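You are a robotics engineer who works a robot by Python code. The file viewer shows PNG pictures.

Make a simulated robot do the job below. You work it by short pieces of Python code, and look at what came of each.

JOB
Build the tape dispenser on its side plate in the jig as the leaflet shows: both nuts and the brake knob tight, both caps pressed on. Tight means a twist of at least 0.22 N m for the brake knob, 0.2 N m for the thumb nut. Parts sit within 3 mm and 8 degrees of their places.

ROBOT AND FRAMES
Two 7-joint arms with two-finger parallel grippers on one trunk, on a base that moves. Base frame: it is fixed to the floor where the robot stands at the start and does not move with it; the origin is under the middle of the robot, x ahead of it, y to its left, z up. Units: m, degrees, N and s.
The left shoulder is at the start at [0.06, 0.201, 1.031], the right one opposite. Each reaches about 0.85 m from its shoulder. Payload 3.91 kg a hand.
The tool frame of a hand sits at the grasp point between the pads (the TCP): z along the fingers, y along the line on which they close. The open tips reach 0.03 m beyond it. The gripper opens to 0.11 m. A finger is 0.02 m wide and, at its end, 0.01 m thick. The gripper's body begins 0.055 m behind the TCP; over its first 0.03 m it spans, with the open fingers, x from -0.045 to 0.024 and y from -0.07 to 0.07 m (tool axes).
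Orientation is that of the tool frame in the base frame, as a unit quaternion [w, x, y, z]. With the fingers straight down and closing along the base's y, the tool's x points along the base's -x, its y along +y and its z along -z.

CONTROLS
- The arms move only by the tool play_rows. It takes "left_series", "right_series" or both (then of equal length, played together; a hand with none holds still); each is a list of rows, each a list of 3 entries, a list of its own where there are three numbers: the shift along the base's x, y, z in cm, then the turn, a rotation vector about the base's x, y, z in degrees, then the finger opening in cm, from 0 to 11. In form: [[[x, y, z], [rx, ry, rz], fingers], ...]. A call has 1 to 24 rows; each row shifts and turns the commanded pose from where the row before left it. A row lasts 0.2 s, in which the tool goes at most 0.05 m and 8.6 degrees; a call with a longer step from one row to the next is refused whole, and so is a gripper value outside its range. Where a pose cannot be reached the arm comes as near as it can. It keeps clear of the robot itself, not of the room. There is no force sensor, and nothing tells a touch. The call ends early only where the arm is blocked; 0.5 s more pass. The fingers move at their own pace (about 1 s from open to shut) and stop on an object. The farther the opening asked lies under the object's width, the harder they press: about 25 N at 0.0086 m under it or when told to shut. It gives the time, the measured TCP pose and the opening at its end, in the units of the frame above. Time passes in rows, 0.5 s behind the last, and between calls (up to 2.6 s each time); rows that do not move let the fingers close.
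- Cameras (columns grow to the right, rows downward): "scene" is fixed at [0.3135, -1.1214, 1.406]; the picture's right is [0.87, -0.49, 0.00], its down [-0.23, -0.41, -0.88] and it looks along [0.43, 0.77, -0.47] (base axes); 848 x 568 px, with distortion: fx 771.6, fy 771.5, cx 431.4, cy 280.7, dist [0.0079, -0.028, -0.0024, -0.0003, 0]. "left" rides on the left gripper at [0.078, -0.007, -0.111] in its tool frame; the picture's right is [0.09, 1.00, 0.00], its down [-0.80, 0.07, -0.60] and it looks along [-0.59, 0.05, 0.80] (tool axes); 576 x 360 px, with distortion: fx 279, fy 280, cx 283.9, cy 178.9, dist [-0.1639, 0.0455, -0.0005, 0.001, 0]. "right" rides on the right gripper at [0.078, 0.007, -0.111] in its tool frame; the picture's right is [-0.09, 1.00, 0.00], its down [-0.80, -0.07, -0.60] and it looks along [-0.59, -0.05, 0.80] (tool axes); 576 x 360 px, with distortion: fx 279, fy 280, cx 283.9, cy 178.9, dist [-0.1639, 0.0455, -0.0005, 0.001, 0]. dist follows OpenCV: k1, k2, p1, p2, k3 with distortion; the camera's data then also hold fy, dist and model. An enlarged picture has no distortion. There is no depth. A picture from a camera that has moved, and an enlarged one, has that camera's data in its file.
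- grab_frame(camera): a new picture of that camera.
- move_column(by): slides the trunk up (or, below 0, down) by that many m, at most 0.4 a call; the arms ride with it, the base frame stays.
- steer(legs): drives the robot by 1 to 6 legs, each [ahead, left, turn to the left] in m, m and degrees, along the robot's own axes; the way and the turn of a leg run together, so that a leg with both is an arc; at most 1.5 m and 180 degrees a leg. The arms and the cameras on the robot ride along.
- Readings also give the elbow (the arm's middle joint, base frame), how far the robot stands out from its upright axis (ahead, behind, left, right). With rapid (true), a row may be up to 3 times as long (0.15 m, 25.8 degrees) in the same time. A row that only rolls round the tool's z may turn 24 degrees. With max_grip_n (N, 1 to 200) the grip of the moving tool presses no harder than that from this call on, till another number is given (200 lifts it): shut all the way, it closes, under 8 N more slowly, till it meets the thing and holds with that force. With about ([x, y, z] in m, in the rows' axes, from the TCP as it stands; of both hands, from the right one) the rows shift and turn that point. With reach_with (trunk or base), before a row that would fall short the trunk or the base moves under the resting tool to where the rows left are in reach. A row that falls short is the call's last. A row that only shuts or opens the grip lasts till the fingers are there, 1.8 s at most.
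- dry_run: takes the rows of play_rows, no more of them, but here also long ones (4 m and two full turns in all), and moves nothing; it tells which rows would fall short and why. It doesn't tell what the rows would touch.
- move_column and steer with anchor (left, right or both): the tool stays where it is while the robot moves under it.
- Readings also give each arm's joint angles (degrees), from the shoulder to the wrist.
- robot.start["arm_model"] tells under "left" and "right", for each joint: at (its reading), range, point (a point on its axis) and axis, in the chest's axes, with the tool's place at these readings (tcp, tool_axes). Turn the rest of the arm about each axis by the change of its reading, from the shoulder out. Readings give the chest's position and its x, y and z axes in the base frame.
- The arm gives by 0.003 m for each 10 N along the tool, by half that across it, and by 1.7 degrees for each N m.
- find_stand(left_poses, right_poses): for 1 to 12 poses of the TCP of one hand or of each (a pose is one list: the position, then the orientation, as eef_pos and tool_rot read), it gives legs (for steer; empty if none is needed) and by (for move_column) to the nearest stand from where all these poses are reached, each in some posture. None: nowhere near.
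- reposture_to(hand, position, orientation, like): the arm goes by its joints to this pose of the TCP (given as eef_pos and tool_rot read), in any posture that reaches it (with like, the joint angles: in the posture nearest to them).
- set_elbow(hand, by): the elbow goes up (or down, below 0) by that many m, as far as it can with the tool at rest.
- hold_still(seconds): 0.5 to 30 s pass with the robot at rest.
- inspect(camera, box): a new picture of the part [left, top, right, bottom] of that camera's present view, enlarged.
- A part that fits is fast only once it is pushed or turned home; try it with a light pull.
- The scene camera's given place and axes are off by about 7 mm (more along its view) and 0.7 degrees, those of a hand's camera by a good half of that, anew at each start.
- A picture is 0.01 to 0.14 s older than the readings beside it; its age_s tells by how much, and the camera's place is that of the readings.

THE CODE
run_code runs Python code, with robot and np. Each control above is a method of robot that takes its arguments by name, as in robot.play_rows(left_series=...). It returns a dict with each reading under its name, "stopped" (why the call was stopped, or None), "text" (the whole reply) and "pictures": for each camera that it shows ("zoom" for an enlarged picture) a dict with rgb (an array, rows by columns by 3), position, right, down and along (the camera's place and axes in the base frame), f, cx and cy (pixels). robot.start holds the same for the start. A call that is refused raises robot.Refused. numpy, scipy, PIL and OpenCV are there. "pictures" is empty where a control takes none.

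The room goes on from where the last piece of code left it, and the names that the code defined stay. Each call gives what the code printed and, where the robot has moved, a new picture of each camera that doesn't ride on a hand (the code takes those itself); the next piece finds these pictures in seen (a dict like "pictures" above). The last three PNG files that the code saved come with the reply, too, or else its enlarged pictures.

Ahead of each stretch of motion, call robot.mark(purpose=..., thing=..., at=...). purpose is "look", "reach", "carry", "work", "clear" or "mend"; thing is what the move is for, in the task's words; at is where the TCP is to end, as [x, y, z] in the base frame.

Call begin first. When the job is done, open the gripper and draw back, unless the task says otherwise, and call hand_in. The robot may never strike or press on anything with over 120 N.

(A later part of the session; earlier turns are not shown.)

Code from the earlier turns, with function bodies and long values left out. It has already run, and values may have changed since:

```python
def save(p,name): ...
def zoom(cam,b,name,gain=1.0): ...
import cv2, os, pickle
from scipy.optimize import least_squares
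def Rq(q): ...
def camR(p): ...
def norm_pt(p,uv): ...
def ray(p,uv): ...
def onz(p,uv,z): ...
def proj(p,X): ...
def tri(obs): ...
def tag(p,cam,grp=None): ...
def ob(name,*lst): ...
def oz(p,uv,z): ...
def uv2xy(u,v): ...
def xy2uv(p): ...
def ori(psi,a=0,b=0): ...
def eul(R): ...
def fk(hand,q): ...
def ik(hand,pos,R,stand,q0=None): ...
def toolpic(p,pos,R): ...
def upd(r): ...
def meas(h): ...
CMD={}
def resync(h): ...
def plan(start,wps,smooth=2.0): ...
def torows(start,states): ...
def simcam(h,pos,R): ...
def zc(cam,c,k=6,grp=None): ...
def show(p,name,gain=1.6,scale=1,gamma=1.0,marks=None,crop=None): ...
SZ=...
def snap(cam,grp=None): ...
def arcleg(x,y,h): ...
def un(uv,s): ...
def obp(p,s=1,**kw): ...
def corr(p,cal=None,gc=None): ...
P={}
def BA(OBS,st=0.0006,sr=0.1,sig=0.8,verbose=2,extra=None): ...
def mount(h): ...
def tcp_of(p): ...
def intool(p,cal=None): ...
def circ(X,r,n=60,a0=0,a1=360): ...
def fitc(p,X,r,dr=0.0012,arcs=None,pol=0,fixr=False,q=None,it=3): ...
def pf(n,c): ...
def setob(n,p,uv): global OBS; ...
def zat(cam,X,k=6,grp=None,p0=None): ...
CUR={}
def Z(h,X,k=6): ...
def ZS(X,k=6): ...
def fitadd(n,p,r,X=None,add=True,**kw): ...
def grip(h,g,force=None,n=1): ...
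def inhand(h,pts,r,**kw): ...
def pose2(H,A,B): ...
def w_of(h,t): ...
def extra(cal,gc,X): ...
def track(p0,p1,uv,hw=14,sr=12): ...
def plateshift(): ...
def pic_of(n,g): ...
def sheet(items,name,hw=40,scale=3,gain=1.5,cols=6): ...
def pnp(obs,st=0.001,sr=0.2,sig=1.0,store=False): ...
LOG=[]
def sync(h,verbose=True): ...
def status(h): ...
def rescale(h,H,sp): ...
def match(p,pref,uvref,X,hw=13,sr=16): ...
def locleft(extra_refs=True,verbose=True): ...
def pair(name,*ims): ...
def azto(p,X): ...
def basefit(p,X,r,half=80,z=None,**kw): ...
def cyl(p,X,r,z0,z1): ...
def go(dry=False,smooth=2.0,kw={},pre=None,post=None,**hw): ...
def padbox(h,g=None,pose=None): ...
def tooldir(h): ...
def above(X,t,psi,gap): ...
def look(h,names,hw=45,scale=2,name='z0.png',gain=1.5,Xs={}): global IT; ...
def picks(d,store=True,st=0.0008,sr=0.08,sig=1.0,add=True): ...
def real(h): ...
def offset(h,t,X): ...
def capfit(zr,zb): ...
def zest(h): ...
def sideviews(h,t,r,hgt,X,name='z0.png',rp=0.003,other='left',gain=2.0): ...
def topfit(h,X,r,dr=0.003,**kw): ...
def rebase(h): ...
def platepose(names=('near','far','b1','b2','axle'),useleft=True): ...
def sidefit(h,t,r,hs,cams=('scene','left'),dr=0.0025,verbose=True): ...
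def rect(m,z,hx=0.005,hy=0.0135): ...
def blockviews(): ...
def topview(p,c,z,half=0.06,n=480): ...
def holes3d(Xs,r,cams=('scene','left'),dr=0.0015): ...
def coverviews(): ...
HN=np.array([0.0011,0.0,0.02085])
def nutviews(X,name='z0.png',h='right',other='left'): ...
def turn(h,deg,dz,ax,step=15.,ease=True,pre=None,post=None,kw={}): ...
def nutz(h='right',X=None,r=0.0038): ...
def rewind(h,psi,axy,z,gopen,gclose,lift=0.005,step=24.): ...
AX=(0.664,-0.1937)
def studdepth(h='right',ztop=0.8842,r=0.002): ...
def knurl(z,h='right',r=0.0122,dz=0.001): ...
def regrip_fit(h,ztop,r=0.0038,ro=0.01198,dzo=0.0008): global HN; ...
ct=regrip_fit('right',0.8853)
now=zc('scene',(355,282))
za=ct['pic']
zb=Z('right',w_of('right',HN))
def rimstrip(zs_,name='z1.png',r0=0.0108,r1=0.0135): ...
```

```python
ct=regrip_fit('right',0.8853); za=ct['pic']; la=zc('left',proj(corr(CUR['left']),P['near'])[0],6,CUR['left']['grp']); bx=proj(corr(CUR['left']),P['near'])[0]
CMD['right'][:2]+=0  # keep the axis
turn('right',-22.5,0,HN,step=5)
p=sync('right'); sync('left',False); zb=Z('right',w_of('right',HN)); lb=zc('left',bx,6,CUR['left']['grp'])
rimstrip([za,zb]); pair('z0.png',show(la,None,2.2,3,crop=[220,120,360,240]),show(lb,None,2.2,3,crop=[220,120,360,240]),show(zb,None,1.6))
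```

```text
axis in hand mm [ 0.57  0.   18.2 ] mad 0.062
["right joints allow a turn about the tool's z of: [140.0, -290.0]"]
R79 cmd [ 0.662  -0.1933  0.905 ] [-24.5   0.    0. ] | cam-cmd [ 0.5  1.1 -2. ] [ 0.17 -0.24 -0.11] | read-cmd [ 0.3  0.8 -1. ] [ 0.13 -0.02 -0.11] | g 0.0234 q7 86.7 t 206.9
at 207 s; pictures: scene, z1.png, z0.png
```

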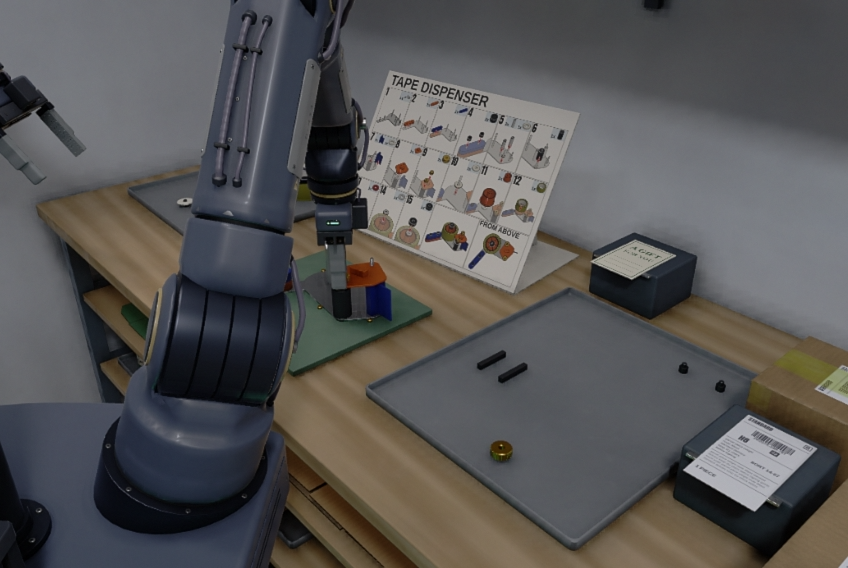

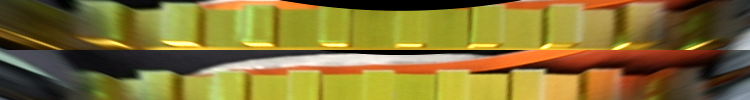

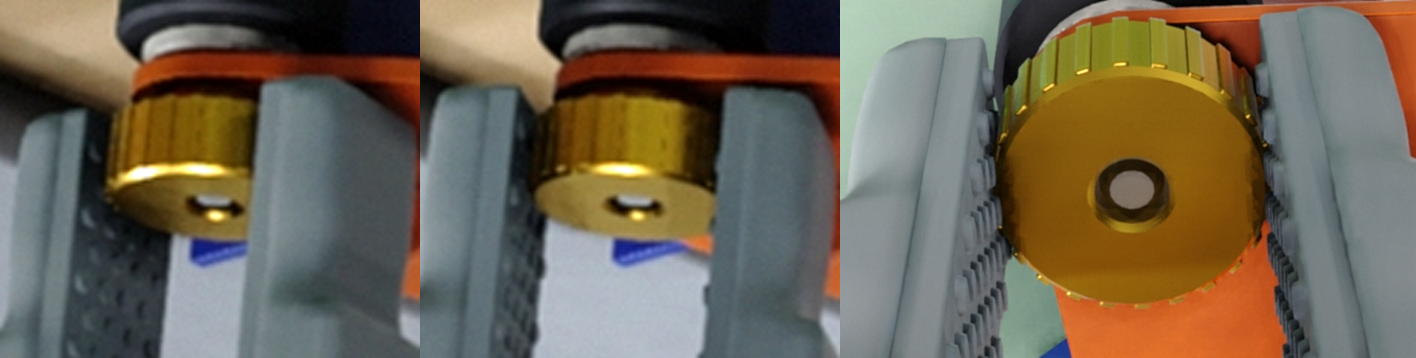

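```python
def camrot(pa,pb):
    """rotation (deg, base axes) of a hand camera between two full pictures, from far features"""
    a=cv2.cvtColor(pa['rgb'],cv2.COLOR_RGB2GRAY); b=cv2.cvtColor(pb['rgb'],cv2.COLOR_RGB2GRAY)
    m=np.zeros_like(a); m[5:200,5:200]=255; m[5:195,380:571]=255; m[5:100,:]=255
    p0=cv2.goodFeaturesToTrack(a,150,0.01,6,mask=m); p1,s_,e=cv2.calcOpticalFlowPyrLK(a,b,p0,None,winSize=(15,15),maxLevel=1)
    ok=s_.ravel()==1; p0=p0[ok,0]; p1=p1[ok,0]; q=corr(pa); X=np.array([onz(q,u,0.812) for u in p0])
    ok=np.linalg.norm(X-q['position'],axis=1)<0.6; X=X[ok]; p1=p1[ok]
    qq=dict(pa); qq['grp']='tmp'
    s=least_squares(lambda x:(proj(corr(qq,None,{'tmp':x}),X)-p1).ravel(),np.zeros(6),x_scale=1e-3,loss='cauchy',f_scale=0.1)
    return (s.x[:3]*1000).round(2),np.degrees(s.x[3:]).round(3),len(X)
pa=CUR['right']
robot.mark(purpose='clear',thing='first thumb nut',at=[0.662,-0.1933,0.94])
grip('right',0.033); pb=sync('right'); print(camrot(pa,pb))
print([(l['grp'],round((l['cam'][3]-l['cmd'][3]+180)%360-180,2)) for l in LOG if l['h']=='right'][-20:])
nutviews(P['near'])
```

```text
opening 0.0335 None t 208.6
R80 cmd [ 0.662  -0.1933  0.905 ] [-24.5   0.    0. ] | cam-cmd [ 0.6  0.9 -0.7] [-0.55 -0.22 -0.17] | read-cmd [ 1.3  0.1 -0.9] [-0.46 -0.05 -0.22] | g 0.0335 q7 87.0 t 208.6
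(array([1.02, 1.16, 0.5 ]), array([ 0.029,  0.095, -1.28 ]), 69)
[('R61', np.float64(-0.01)), ('R62', np.float64(0.08)), ('R63', np.float64(0.26)), ('R64', np.float64(0.17)), ('R65', np.float64(0.12)), ('R66', np.float64(0.03)), ('R67', np.float64(-0.18)), ('R68', np.float64(-0.05)), ('R69', np.float64(-0.02)), ('R70', np.float64(-0.09)), ('R71', np.float64(-0.16)), ('R72', np.float64(0.0)), ('R73', np.float64(-0.44)), ('R74', np.float64(-0.24)), ('R75', np.float64(-0.26)), ('R76', np.float64(-0.61)), ('R77', np.float64(-0.61)), ('R78', np.float64(0.11)), ('R79', np.float64(0.17)), ('R80', np.float64(-0.55))]
at 209 s; pictures: scene, z0.png
```

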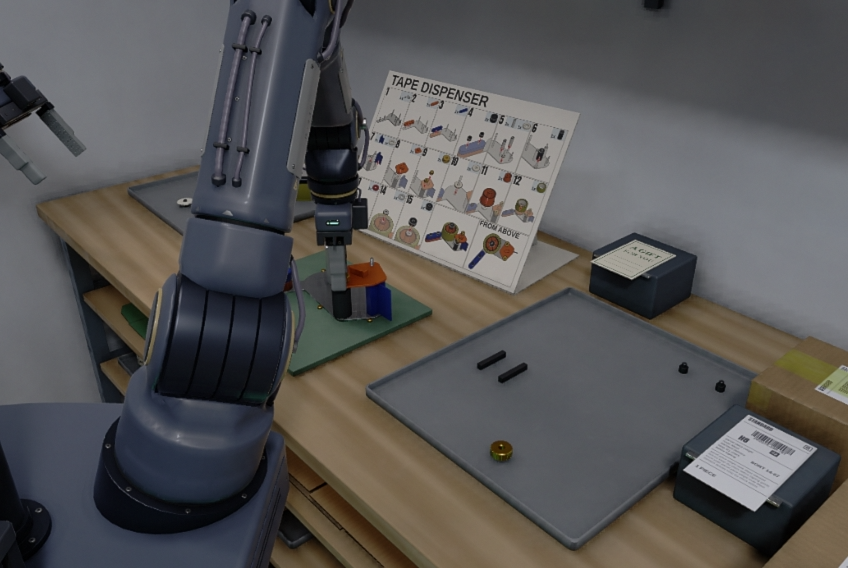

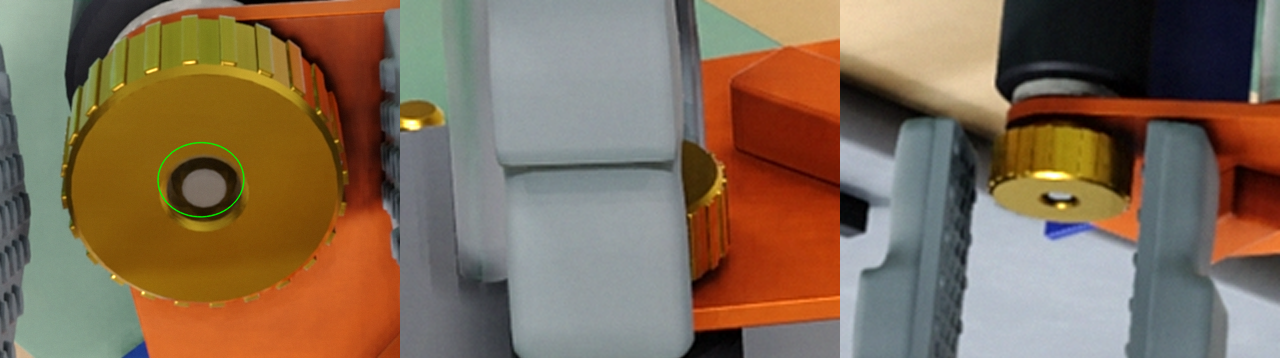

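```python
c=P['nut2']; tgt=[c[0],c[1],0.8400]
robot.mark(purpose='reach',thing='second thumb nut',at=tgt)
w=[dict(z=0.93,v=0.02),dict(p=[0.668,-0.24,0.945],psi=0,w=12),dict(p=[c[0],c[1]+0.025,0.935],g=0.042,psi=112,w=12),dict(p=[c[0],c[1],0.89],psi=122),dict(p=tgt,v=0.014)]
go(dry=True,right=w); go(right=w,kw=dict(rapid=True))
p=sync('right'); sync('left',False)
ct=topfit('right',c+[0,0,-0.0008],0.01198,dr=0.004,arcs=[(110,250)],pol=-1)
zl=Z('left',(P['near']+P['far'])/2-[0,0,.01])
pair('z0.png',show(ct['pic'],None,1.4,marks=[ct['ring']]),show(zl,None,2))
platepose(('far','axle'))
```

```text
20 rows; every row is in reach
R81 cmd [ 0.7092 -0.5556  0.84  ] [122.   0.   0.] | cam-cmd [ 2.  -1.1 -1.1] [-0.12  0.01  0.16] | read-cmd [ 0.1  0.3 -1.8] [-0.05 -0.04  0.16] | g 0.0416 q7 -133.4 t 213.0
in tool mm [-1.03 -0.37 21.73] mad 0.063
L62 shift mm [-0.33  0.11 -0.98] rot deg [ 0.05  0.05 -0.01] sd [0.68 0.64 0.65] [0.06 0.06 0.06] res [-0.   0.1  0.  -0.1]
plate shift mm [-0.51  0.25] deg -0.16 [('far', 's', [0.2, -0.4]), ('far', 'l', [0.2, -1.4]), ('axle', 's', [0.2, 0.0]), ('axle', 'l', [-0.3, -1.3])]
at 213 s; pictures: scene, z0.png
```

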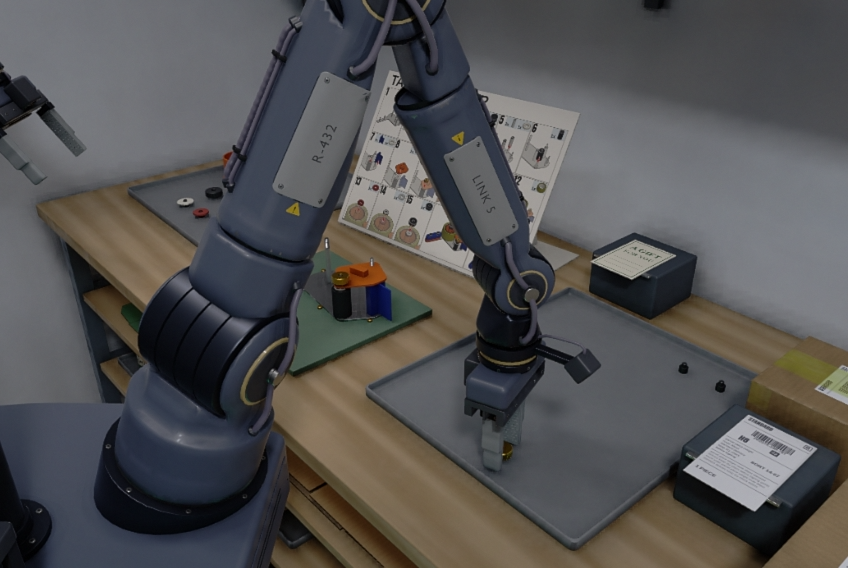

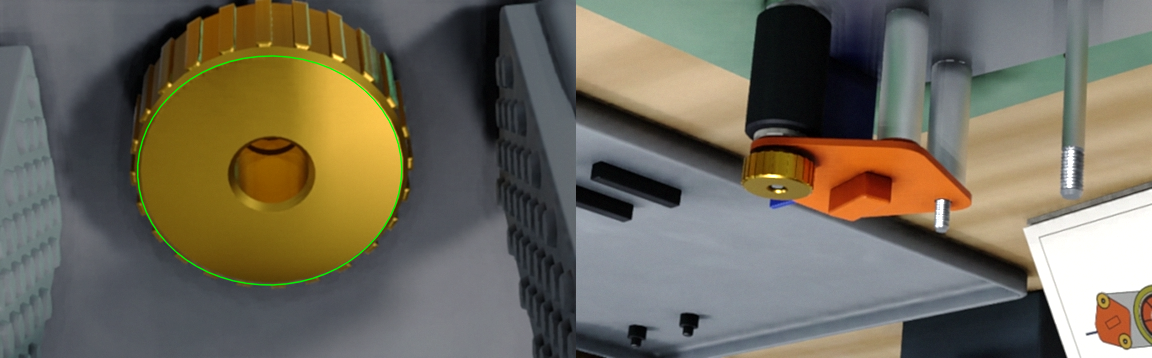

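```python
grip('right',0.012); p=sync('right'); ct=regrip_fit('right',0.8179)
HC=HN+[0,0,0.0134]
tgt=above(P['far'],HC,235,0.010); print(tgt)
robot.mark(purpose='carry',thing='second thumb nut',at=[tgt[0],tgt[1],0.911])
w=[dict(z=0.885,v=0.025),dict(p=[0.712,-0.49,0.945],psi=140),dict(p=[tgt[0],tgt[1],0.955],psi=235),dict(p=tgt,v=0.011)]
go(dry=True,right=w); r=go(right=w); print([l for l in r['text'].split('\n') if 'allow' in l])
p=sync('right'); sync('left',False); locleft(verbose=False)
sideviews('right',HC,0.0125,0.0134,P['far'],rp=0.002)
```

```text
opening 0.0234 None t 213.9
R82 cmd [ 0.7092 -0.5556  0.84  ] [122.   0.   0.] | cam-cmd [ 0.5 -0.2  0.1] [-0.08 -0.11  0.26] | read-cmd [ 1.3  0.1 -1.8] [-0.15 -0.04  0.16] | g 0.0234 q7 -133.0 t 213.9
axis in hand mm [-0.09  0.   21.56] mad 0.042
[ 0.7278 -0.1629  0.929 ]
21 rows; every row is in reach
["right joints allow a turn about the tool's z of: [360.0, -10.0]"]
R83 cmd [ 0.7278 -0.1629  0.929 ] [235.   0.   0.] | cam-cmd [-0.8  0.4 -1.7] [-0.38 -0.06 -0.11] | read-cmd [-0.4 -0.9 -2.1] [-0.33 -0.05 -0.15] | g 0.0235 q7 -170.6 t 218.6
L63 shift mm [-0.14  0.02 -1.23] rot deg [ 0.05  0.06 -0.01] sd [0.68 0.64 0.65] [0.06 0.06 0.06] res [-0.1  0.1  0.1 -0.1]
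at 219 s; pictures: scene, z0.png
```

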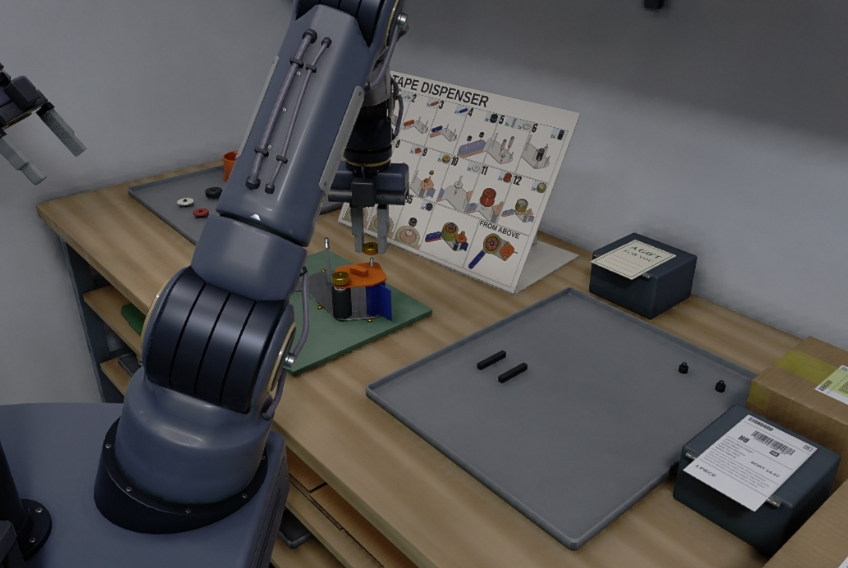

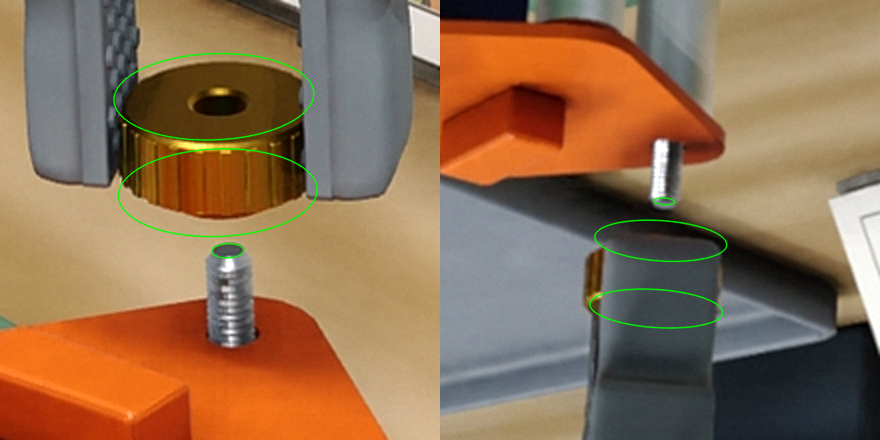

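```python
go(smooth=1.0,right=[dict(dp=[0.0003,0.0003,-0.007],v=0.005),dict(dp=[0,0,-0.0092],v=0.0025)])
p=sync('right'); sync('left',False); nutviews(P['far']); print('nut top',zest('right')-HN[2])
```

```text
R84 cmd [ 0.7281 -0.1626  0.9128] [235.   0.   0.] | cam-cmd [-0.8 -0.1 -1.5] [-0.34 -0.19 -0.16] | read-cmd [-0.3 -1.4 -3.2] [-0.33 -0.05 -0.15] | g 0.0235 q7 -168.6 t 220.4
nut top 0.8891807942246334
at 220 s; pictures: scene, z0.png
```

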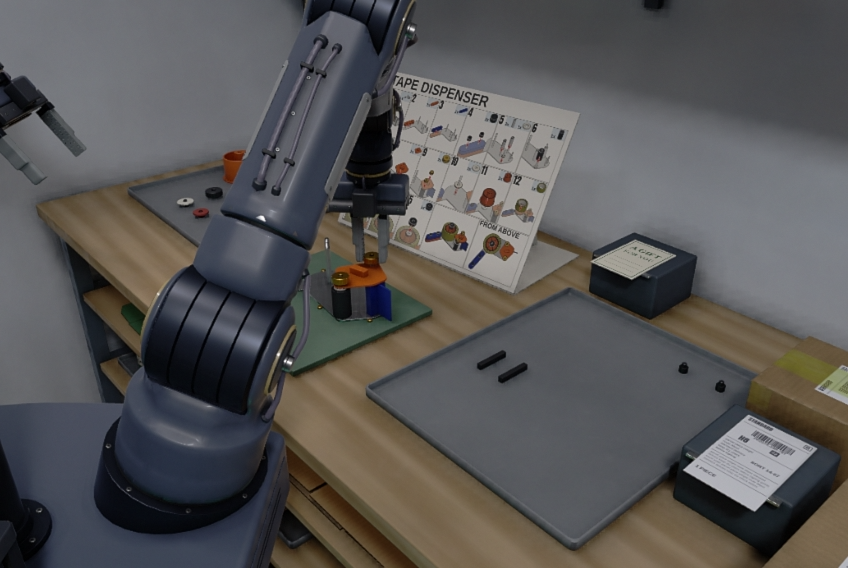

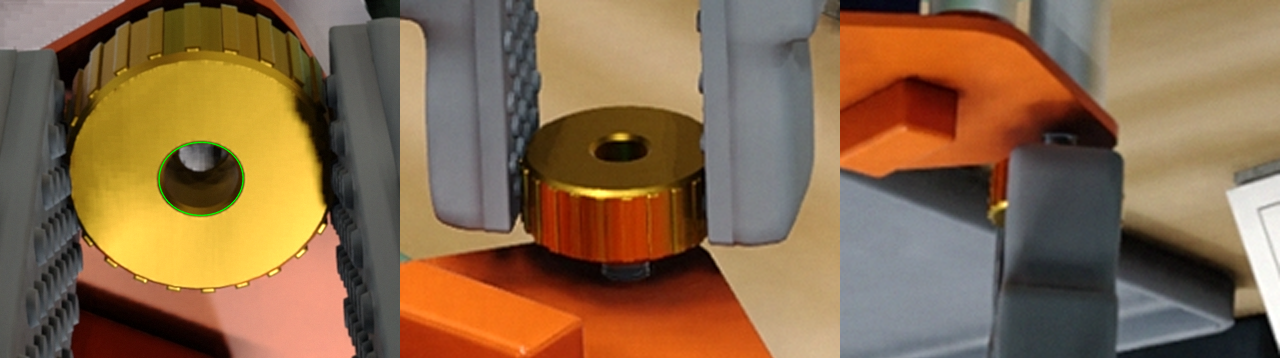

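```python
robot.mark(purpose='work',thing='second thumb nut',at=[0.728,-0.163,0.906])
go(smooth=0,right=[dict(dp=[0,0,-0.0012],n=1)]) if False else None
def stroke(h,deg,dz,ax,dz0=0,step=18.,shift=(0,0)):
    s0=CMD[h].copy(); st=[]; A=s0[:3]+ori(*s0[3:6])@ax
    n=int(np.ceil(abs(deg)/step))+1; wgt=np.ones(n); wgt[0]=wgt[-1]=0.5
    for i,f in enumerate(np.cumsum(wgt)/wgt.sum()):
        s=s0.copy(); s[3]+=deg*f; s[:3]=A-ori(*s[3:6])@ax+[shift[0]*f,shift[1]*f,dz*f+dz0]; st.append(s)
    r=upd(robot.play_rows(**{h+'_series':torows(CMD[h],st)},rapid=bool(step>8.5))); CMD[h]=st[-1].copy()
    if r['stopped'] or 'short' in r['text']: print('STOPPED',r['text'])
    print([l for l in r['text'].split('\n') if 'allow' in l]); return r
stroke('right',-355,-0.001,HN,dz0=-0.0012)
p=sync('right'); sync('left',False); nutviews(P['far'])
```

```text
["right joints allow a turn about the tool's z of: [40.0, -360.0]"]
R85 cmd [ 0.7281 -0.1626  0.9106] [-120.    0.    0.] | cam-cmd [ 1.4  0.5 -1. ] [-0.67  0.09 -0.01] | read-cmd [ 1.9 -0.3 -1.1] [-0.67  0.2   0.11] | g 0.0235 q7 137.1 t 225.1
at 225 s; pictures: scene, z0.png
```

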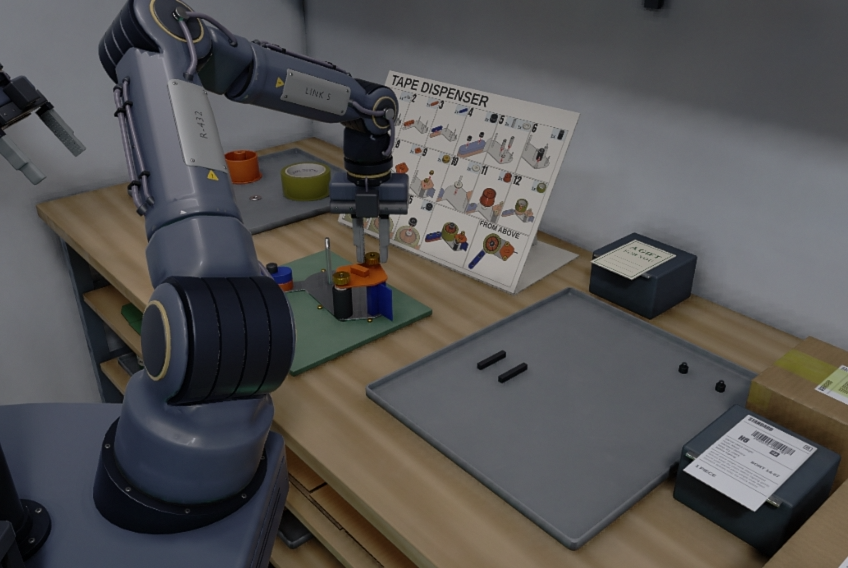

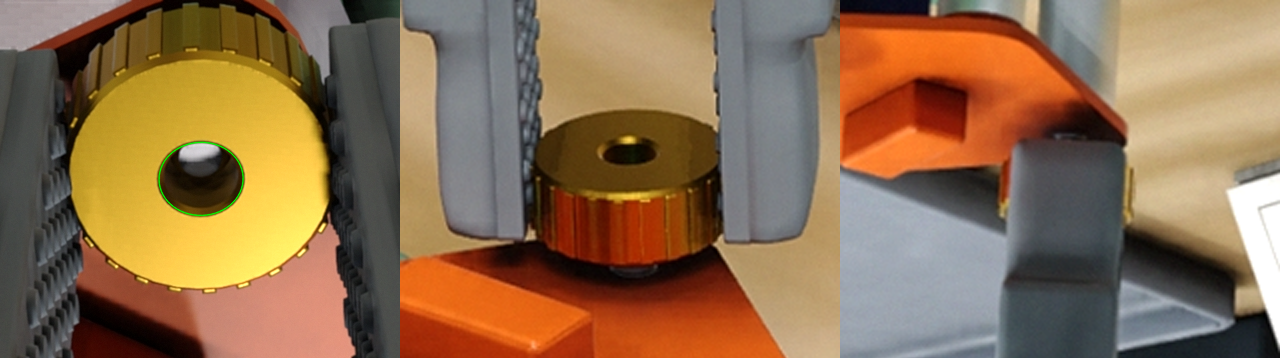

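```python
AX=(0.7275,-0.1627)
rewind('right',222,AX,0.9102,0.032,0.012,lift=0.007)
p=sync('right'); ct=regrip_fit('right',0.8885); za=ct['pic']
assert abs(HN[0])<0.003 and ct['mad']<0.1
stroke('right',-322,-0.001,HN,dz0=-0.0003)
p=sync('right'); sync('left',False); nutviews(P['far'])
```

```text
R86 cmd [ 0.7275 -0.1627  0.9102] [222.   0.   0.] | cam-cmd [ 1.1  0.3 -3.3] [-0.38 -0.1  -0.15] | read-cmd [ 2.8 -1.2 -2.6] [-0.31  0.04 -0.11] | g 0.0237 q7 -156.5 t 230.5
axis in hand mm [ 0.88  0.   19.03] mad 0.057
["right joints allow a turn about the tool's z of: [60.0, -340.0]"]
R87 cmd [ 0.728  -0.163   0.9089] [-100.    0.    0.] | cam-cmd [ 1.   1.2 -2. ] [-0.66  0.04 -0.18] | read-cmd [ 1.  -0.4 -3.5] [-0.39  0.07 -0.09] | g 0.0237 q7 118.9 t 234.7
at 235 s; pictures: scene, z0.png
```

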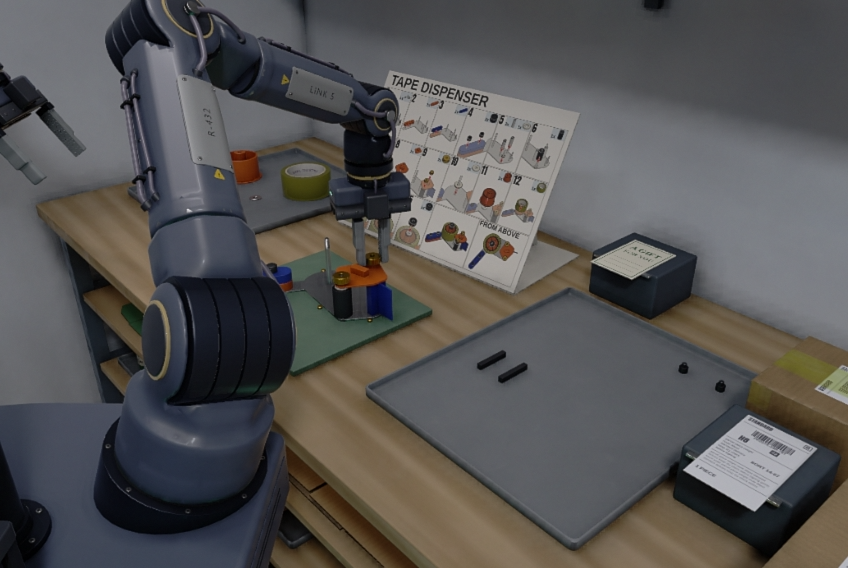

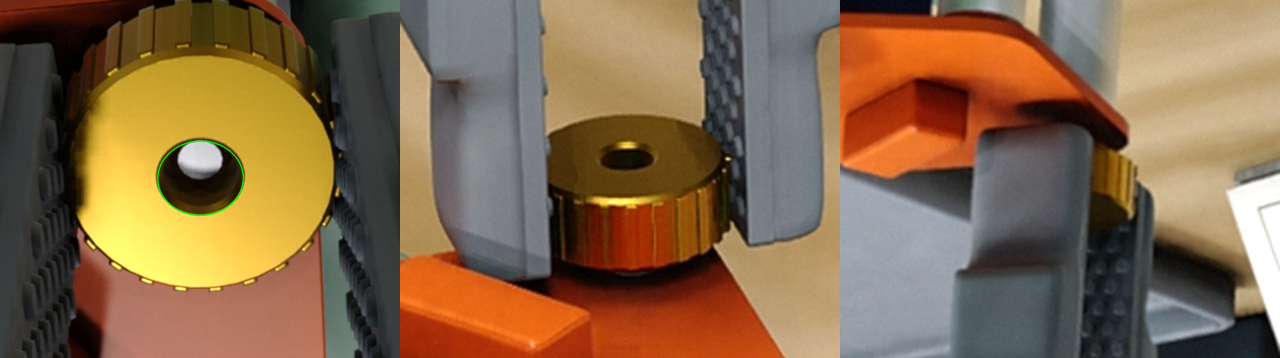

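```python
AX=(0.7268,-0.1627)
rewind('right',222,AX,0.9102,0.032,0.012,lift=0.007)
p=sync('right'); ct=regrip_fit('right',0.8874); za=ct['pic']
assert abs(HN[0])<0.003 and ct['mad']<0.1
stroke('right',-322,-0.001,HN,dz0=-0.0003)
p=sync('right'); sync('left',False); nutviews(P['far']); rimstrip([za,Z('right',w_of('right',HN))])
```

```text
R88 cmd [ 0.7268 -0.1627  0.9102] [222.   0.   0.] | cam-cmd [ 2.   1.1 -3.7] [-0.4  -0.23  0.31] | read-cmd [ 2.2 -0.8 -4.6] [-0.27  0.03  0.26] | g 0.0237 q7 -156.4 t 239.2
axis in hand mm [ 1.46  0.   18.94] mad 0.082
["right joints allow a turn about the tool's z of: [60.0, -340.0]"]
R89 cmd [ 0.7276 -0.1632  0.9089] [-100.    0.    0.] | cam-cmd [-0.4  0.3 -4.2] [-0.45  0.19 -0.02] | read-cmd [ 1.8 -0.7 -3.6] [-0.39  0.4  -0.12] | g 0.0236 q7 117.9 t 243.4
at 243 s; pictures: scene, z0.png, z1.png
```

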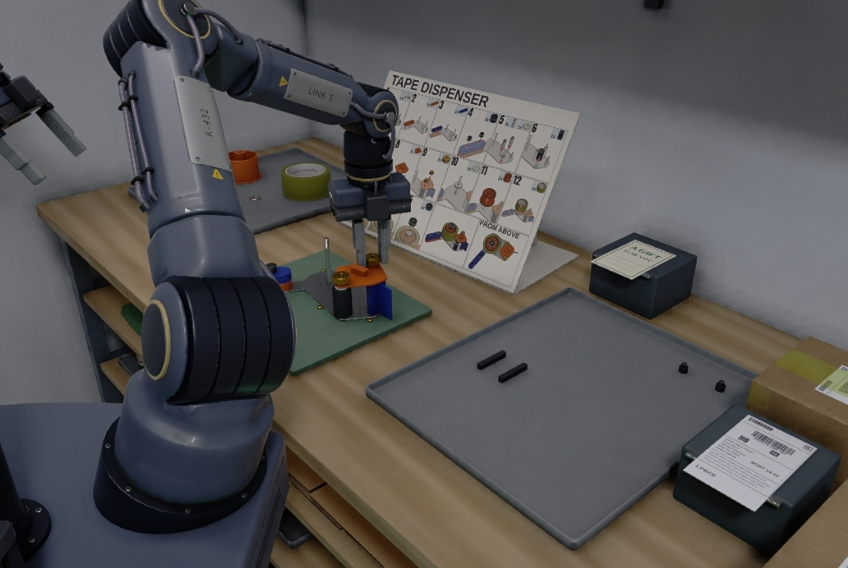

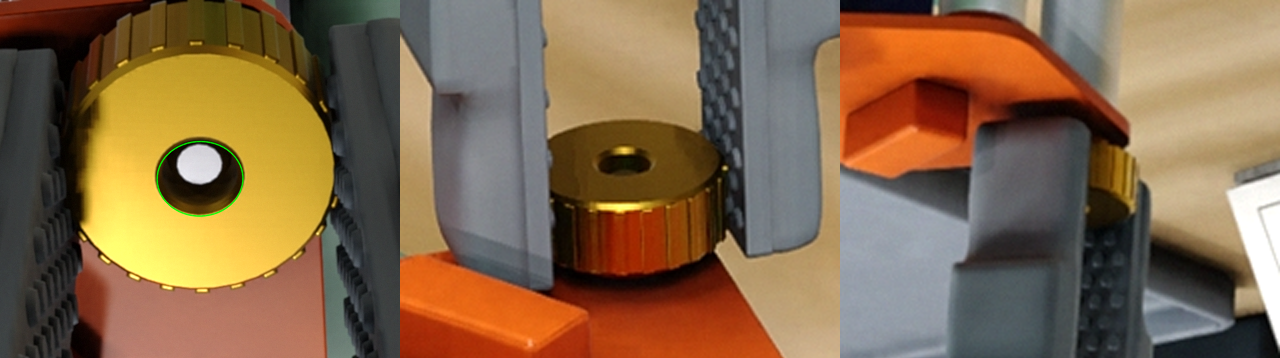

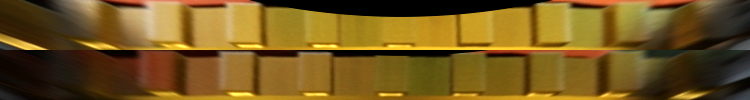

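```python
rewind('right',222,AX,0.9110,0.032,0.012,lift=0.007)
p=sync('right'); ct=regrip_fit('right',0.8864); za=ct['pic']
assert abs(HN[0])<0.003 and ct['mad']<0.1
stroke('right',-322,-0.001,HN,dz0=-0.0003)
p=sync('right'); sync('left',False); nutviews(P['far']); rimstrip([za,Z('right',w_of('right',HN))])
```

```text
R90 cmd [ 0.7268 -0.1627  0.911 ] [222.   0.   0.] | cam-cmd [ 1.2  0.5 -3.8] [-0.49 -0.36 -0.11] | read-cmd [ 3.7  0.  -4.4] [-0.31 -0.32 -0.12] | g 0.0236 q7 -157.7 t 247.9
axis in hand mm [ 0.57  0.   20.8 ] mad 0.068
["right joints allow a turn about the tool's z of: [60.0, -340.0]"]
R91 cmd [ 0.7271 -0.1629  0.9097] [-100.    0.    0.] | cam-cmd [ 0.4  1.7 -2.4] [-0.72 -0.34  0.02] | read-cmd [ 0.7  1.6 -4.5] [-0.55 -0.15  0.18] | g 0.0236 q7 118.2 t 252.1
at 252 s; pictures: scene, z0.png, z1.png
```

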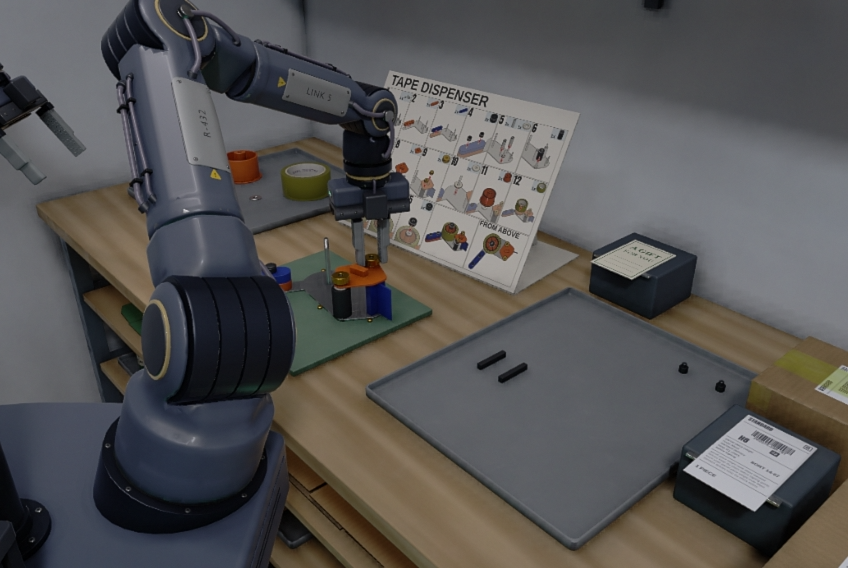

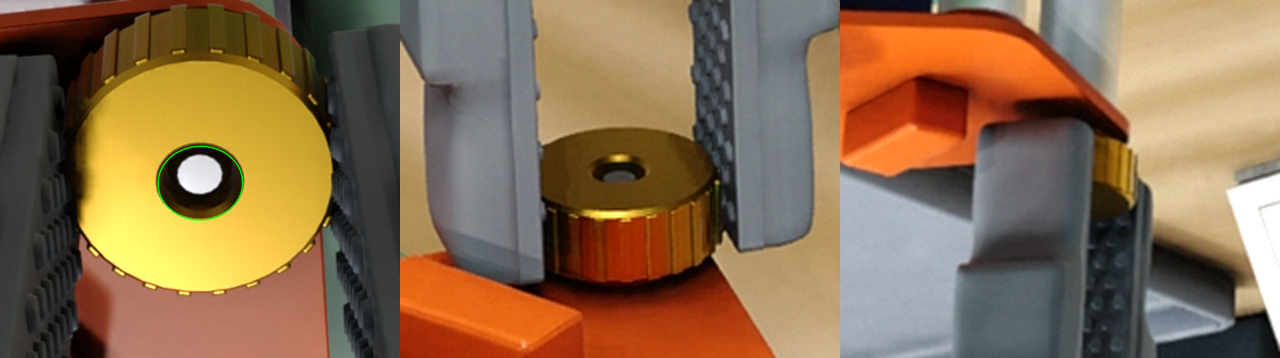

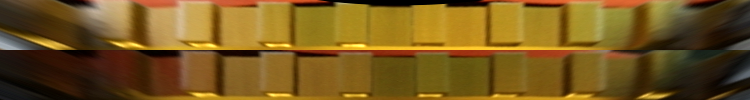

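```python
rewind('right',165,AX,0.9105,0.032,0.012,lift=0.007)
p=sync('right'); ct=regrip_fit('right',0.8854); za=ct['pic']
assert abs(HN[0])<0.003 and ct['mad']<0.1
stroke('right',-127,-0.0004,HN,dz0=-0.0002,step=12)
p=sync('right'); sync('left',False); nutviews(P['far']); rimstrip([za,Z('right',w_of('right',HN))])
```

```text
R92 cmd [ 0.7268 -0.1627  0.9105] [165.   0.   0.] | cam-cmd [ 0.6  1.5 -4.9] [-0.27 -0.04 -0.05] | read-cmd [ 1.   1.1 -5.6] [-0.17  0.23 -0.03] | g 0.024 q7 -106.3 t 256.8
axis in hand mm [ 0.89  0.   20.13] mad 0.035
["right joints allow a turn about the tool's z of: [200.0, -210.0]"]
R93 cmd [ 0.7284 -0.1624  0.9099] [38.  0.  0.] | cam-cmd [ 0.9 -0.5 -4.5] [-0.31 -0.    0.05] | read-cmd [ 1.9 -0.6 -5.1] [-0.3  -0.04  0.11] | g 0.024 q7 0.4 t 259.6
at 260 s; pictures: scene, z0.png, z1.png
```

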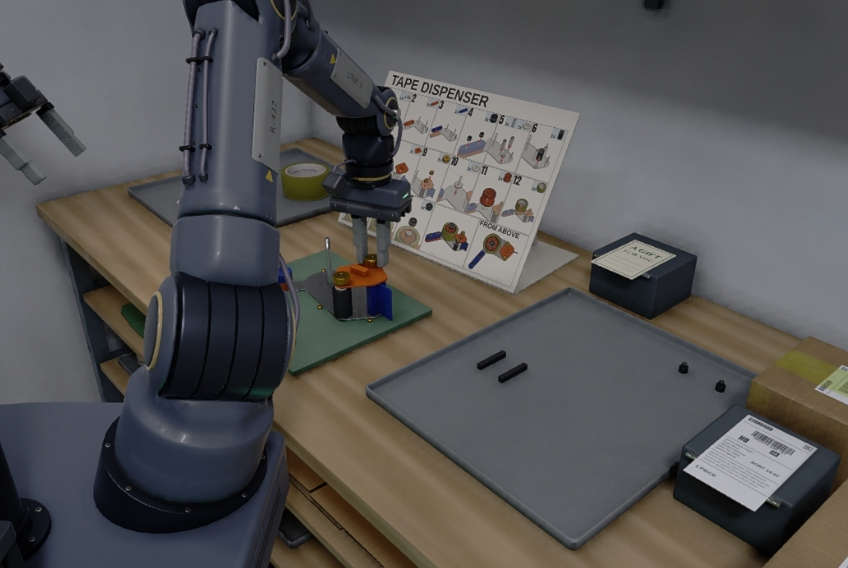

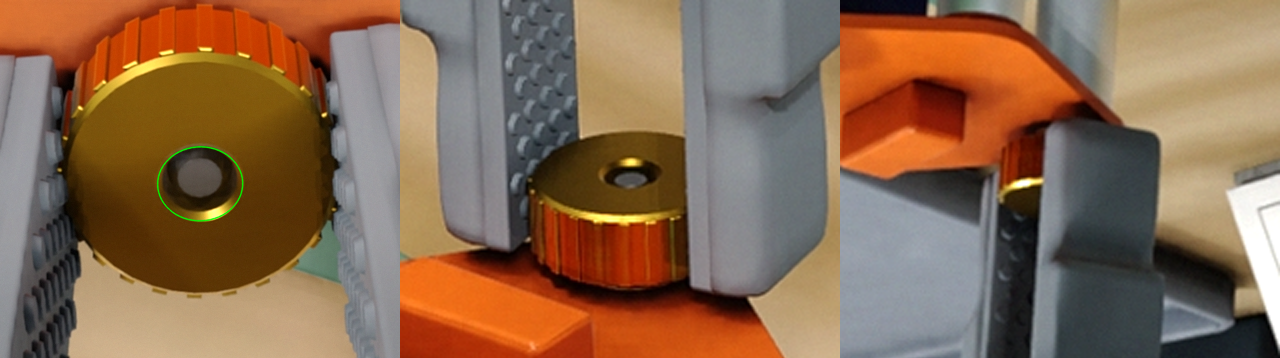

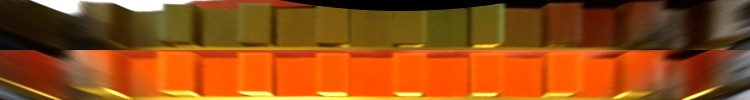

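```python
za=Z('right',w_of('right',HN))
stroke('right',-67.5,-0.0001,HN,step=8)
p=sync('right'); sync('left',False); nutviews(P['far']); rimstrip([za,Z('right',w_of('right',HN))])
```

```text
["right joints allow a turn about the tool's z of: [130.0, -270.0]"]
R94 cmd [ 0.7284 -0.1634  0.9098] [-29.5   0.    0. ] | cam-cmd [ 0.9  1.5 -3.9] [-0.3  -0.21 -0.16] | read-cmd [ 2.3 -0.8 -4.7] [-0.41 -0.25 -0.05] | g 0.0235 q7 56.9 t 261.9
at 262 s; pictures: scene, z0.png, z1.png
```

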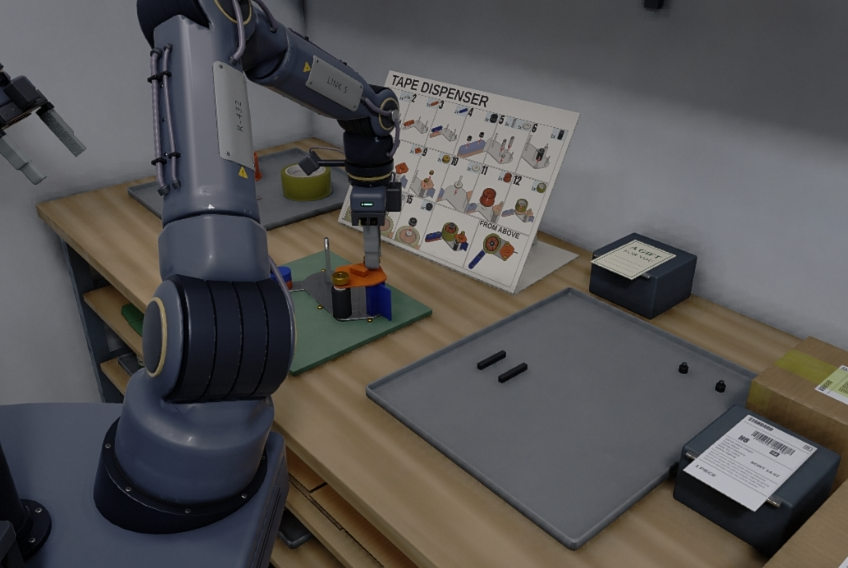

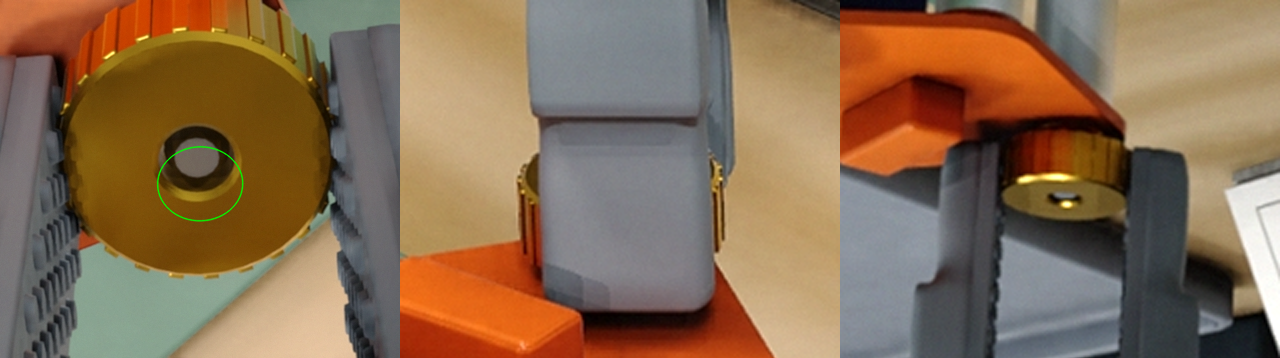

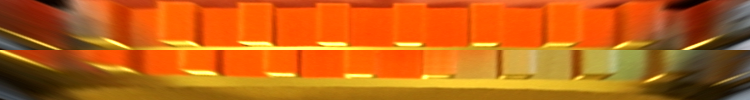

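```python
ct=regrip_fit('right',0.8852); za=ct['pic']
stroke('right',-7.5,0,HN,step=3)
pa=sync('right'); zb=Z('right',w_of('right',HN)); rimstrip([za,zb])
robot.mark(purpose='clear',thing='second thumb nut',at=[0.728,-0.163,0.95])
grip('right',0.030); pb=sync('right'); sync('left',False); print(camrot(pa,pb)); nutviews(P['far'])
```

```text
axis in hand mm [ 2.86  0.   20.6 ] mad 0.024
["right joints allow a turn about the tool's z of: [130.0, -280.0]"]
R95 cmd [ 0.7282 -0.1637  0.9098] [-37.   0.   0.] | cam-cmd [ 1.3  0.4 -4. ] [-0.08 -0.39 -0.27] | read-cmd [ 2.  -0.6 -4.7] [-0.09 -0.4  -0.11] | g 0.0239 q7 63.3 t 263.0
opening 0.0298 None t 263.9
R96 cmd [ 0.7282 -0.1637  0.9098] [-37.   0.   0.] | cam-cmd [ 1.3  1.  -3.2] [-0.39 -0.1  -0.13] | read-cmd [ 3.1 -0.8 -3.8] [-0.34  0.04 -0.25] | g 0.0298 q7 63.4 t 263.9
(array([0.51, 1.06, 0.58]), array([ 0.105,  0.06 , -0.711]), 100)
at 264 s; pictures: scene, z1.png, z0.png
```

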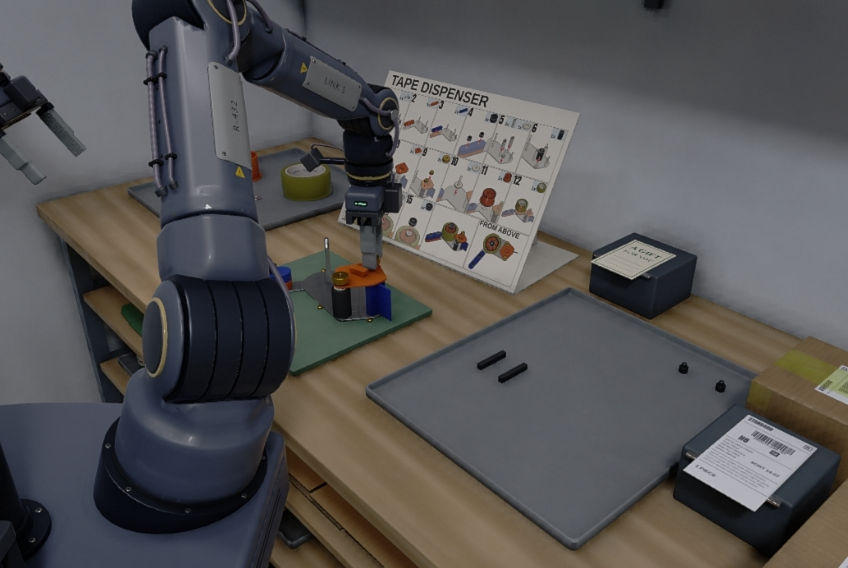

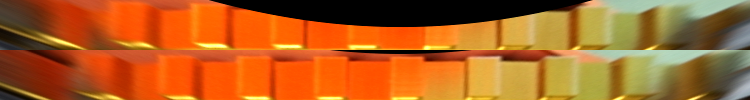

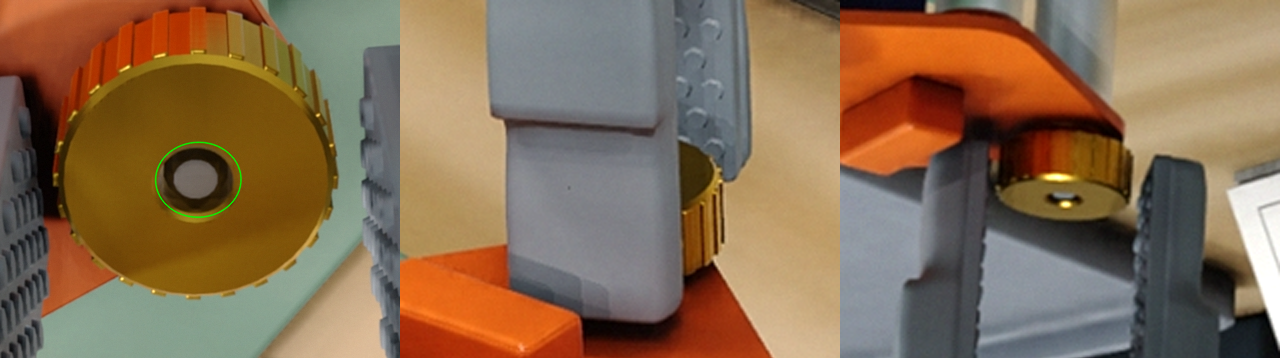

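```python
CMD['right'][2]-=0.0035
robot.mark(purpose='clear',thing='second thumb nut',at=[0.73,-0.378,1.05])
go(right=[dict(z=0.95,v=0.02),dict(p=[0.73,-0.378,1.05],psi=-10)])
sync('right'); sync('left',False); platepose(('axle',))
zs=zc('scene',(355,282)); zl=Z('left',(P['near']+P['far'])/2-[0,0,.02]); pair('z0.png',show(zs,None,1.8,crop=[200,100,750,460]),show(zl,None,2))
st=(*uv2xy(0.105,-0.09),-40+13.2,1.0307); print(st)
for n,p_,psi in [('white',(0.561,0.369,.845),0),('red',(0.572,0.303,.845),0),('knob',(0.624,0.391,.84),120),('steel',(0.69,0.355,.835),0),('hub',(0.709,0.479,.87),30),('hub up',(0.709,0.479,1.0),30),('tape',(0.797,0.338,.86),0),('tape up',(0.797,0.338,1.0),0),('axle',(0.686,-0.086,.85),-20),('axle up',(0.686,-0.086,1.0),-20)]:
    q,e,pts=ik('left',p_,ori(psi),st); print('  ',n,q.round(0),round(e,2),'elbow',pts[3].round(2),xy2uv(pts[3]).round(2))
```

```text
R97 cmd [ 0.73  -0.378  1.05 ] [-10.   0.   0.] | cam-cmd [2.2 1.2 0.3] [-0.41 -0.19  0.34] | read-cmd [ 2.3  0.1 -1.3] [-0.33  0.03  0.34] | g 0.0298 q7 33.7 t 266.2
L72 shift mm [-0.18 -0.03 -1.07] rot deg [ 0.04  0.05 -0.01] sd [0.68 0.64 0.65] [0.06 0.06 0.06] res [-0.1  0.   0.1 -0.1]
plate shift mm [-0.39  0.44] deg 0.1 [('axle', 's', [0.2, 0.0]), ('axle', 'l', [-0.1, -1.1])]
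(np.float64(0.12277736311164085), np.float64(-0.06364525989696558), -26.8, 1.0307)
   white [ 56.  21. -16. 103.  -2.  38. -42.] 0.0 elbow [0.42 0.24 1.29] [0.46 0.14]
   red [ 45.  18. -18. 110.  -7.  35. -28.] 0.0 elbow [0.42 0.22 1.31] [0.45 0.12]
   knob [ 41.  32. -36.  88.  15.  46.  69.] 0.0 elbow [0.48 0.22 1.26] [0.52 0.1 ]
   steel [ 52.  34.  -8.  80.  -8.  50. -27.] 0.0 elbow [0.48 0.25 1.24] [0.52 0.13]
   hub [ 63.  44.  -8.  49.  -2.  69. -10.] 0.0 elbow [0.49 0.29 1.19] [0.54 0.17]
   hub up [ 61.  37.  -9.  38.  -3.  87. -10.] 0.0 elbow [0.47 0.28 1.22] [0.52 0.16]
   tape [ 48.  47.  -4.  51. -11.  67. -20.] 0.0 elbow [0.53 0.24 1.19] [0.57 0.11]
   tape up [ 44.  39.  -5.  40. -10.  86. -21.] 0.0 elbow [0.51 0.23 1.23] [0.54 0.1 ]
   axle [ -1.  43.  -5.  91. -23.  48.  20.] 0.0 elbow [0.51 0.06 1.27] [ 0.51 -0.06]
   axle up [ -7.  30.  -5.  83. -19.  70.  17.] 0.0 elbow [0.45 0.09 1.31] [ 0.46 -0.02]
at 266 s; pictures: scene, z0.png
```

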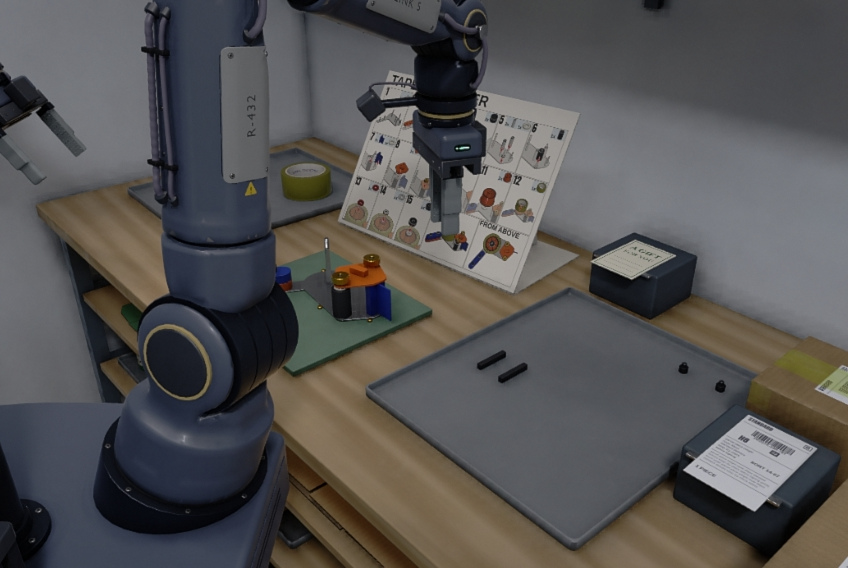

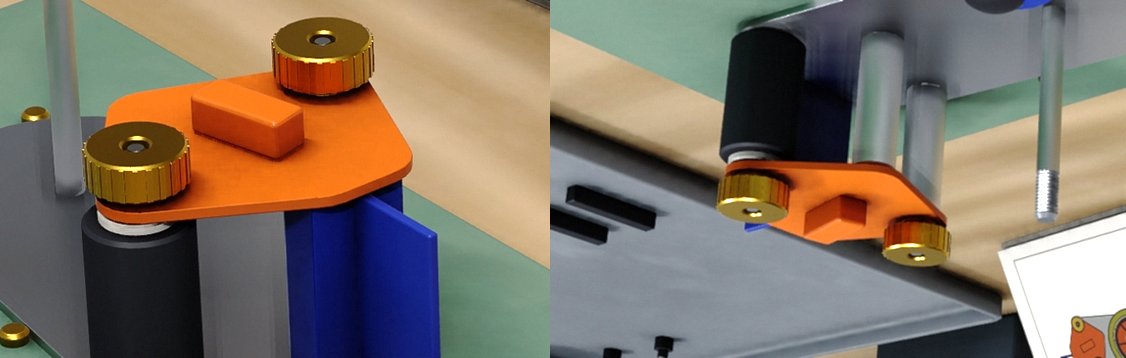

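```python
LS1=Z('left',[0.69,0.355,0.806]); LS2=Z('left',[0.797,0.338,0.84],4); LS3=Z('left',[0.572,0.303,0.818])
pair('z0.png',show(LS1,None,1.8),show(LS2,None,1.8),show(LS3,None,1.8))
show(SZ['left2'],'z1.png',1.6)
```

```text
at 266 s; pictures: z0.png, z1.png
```

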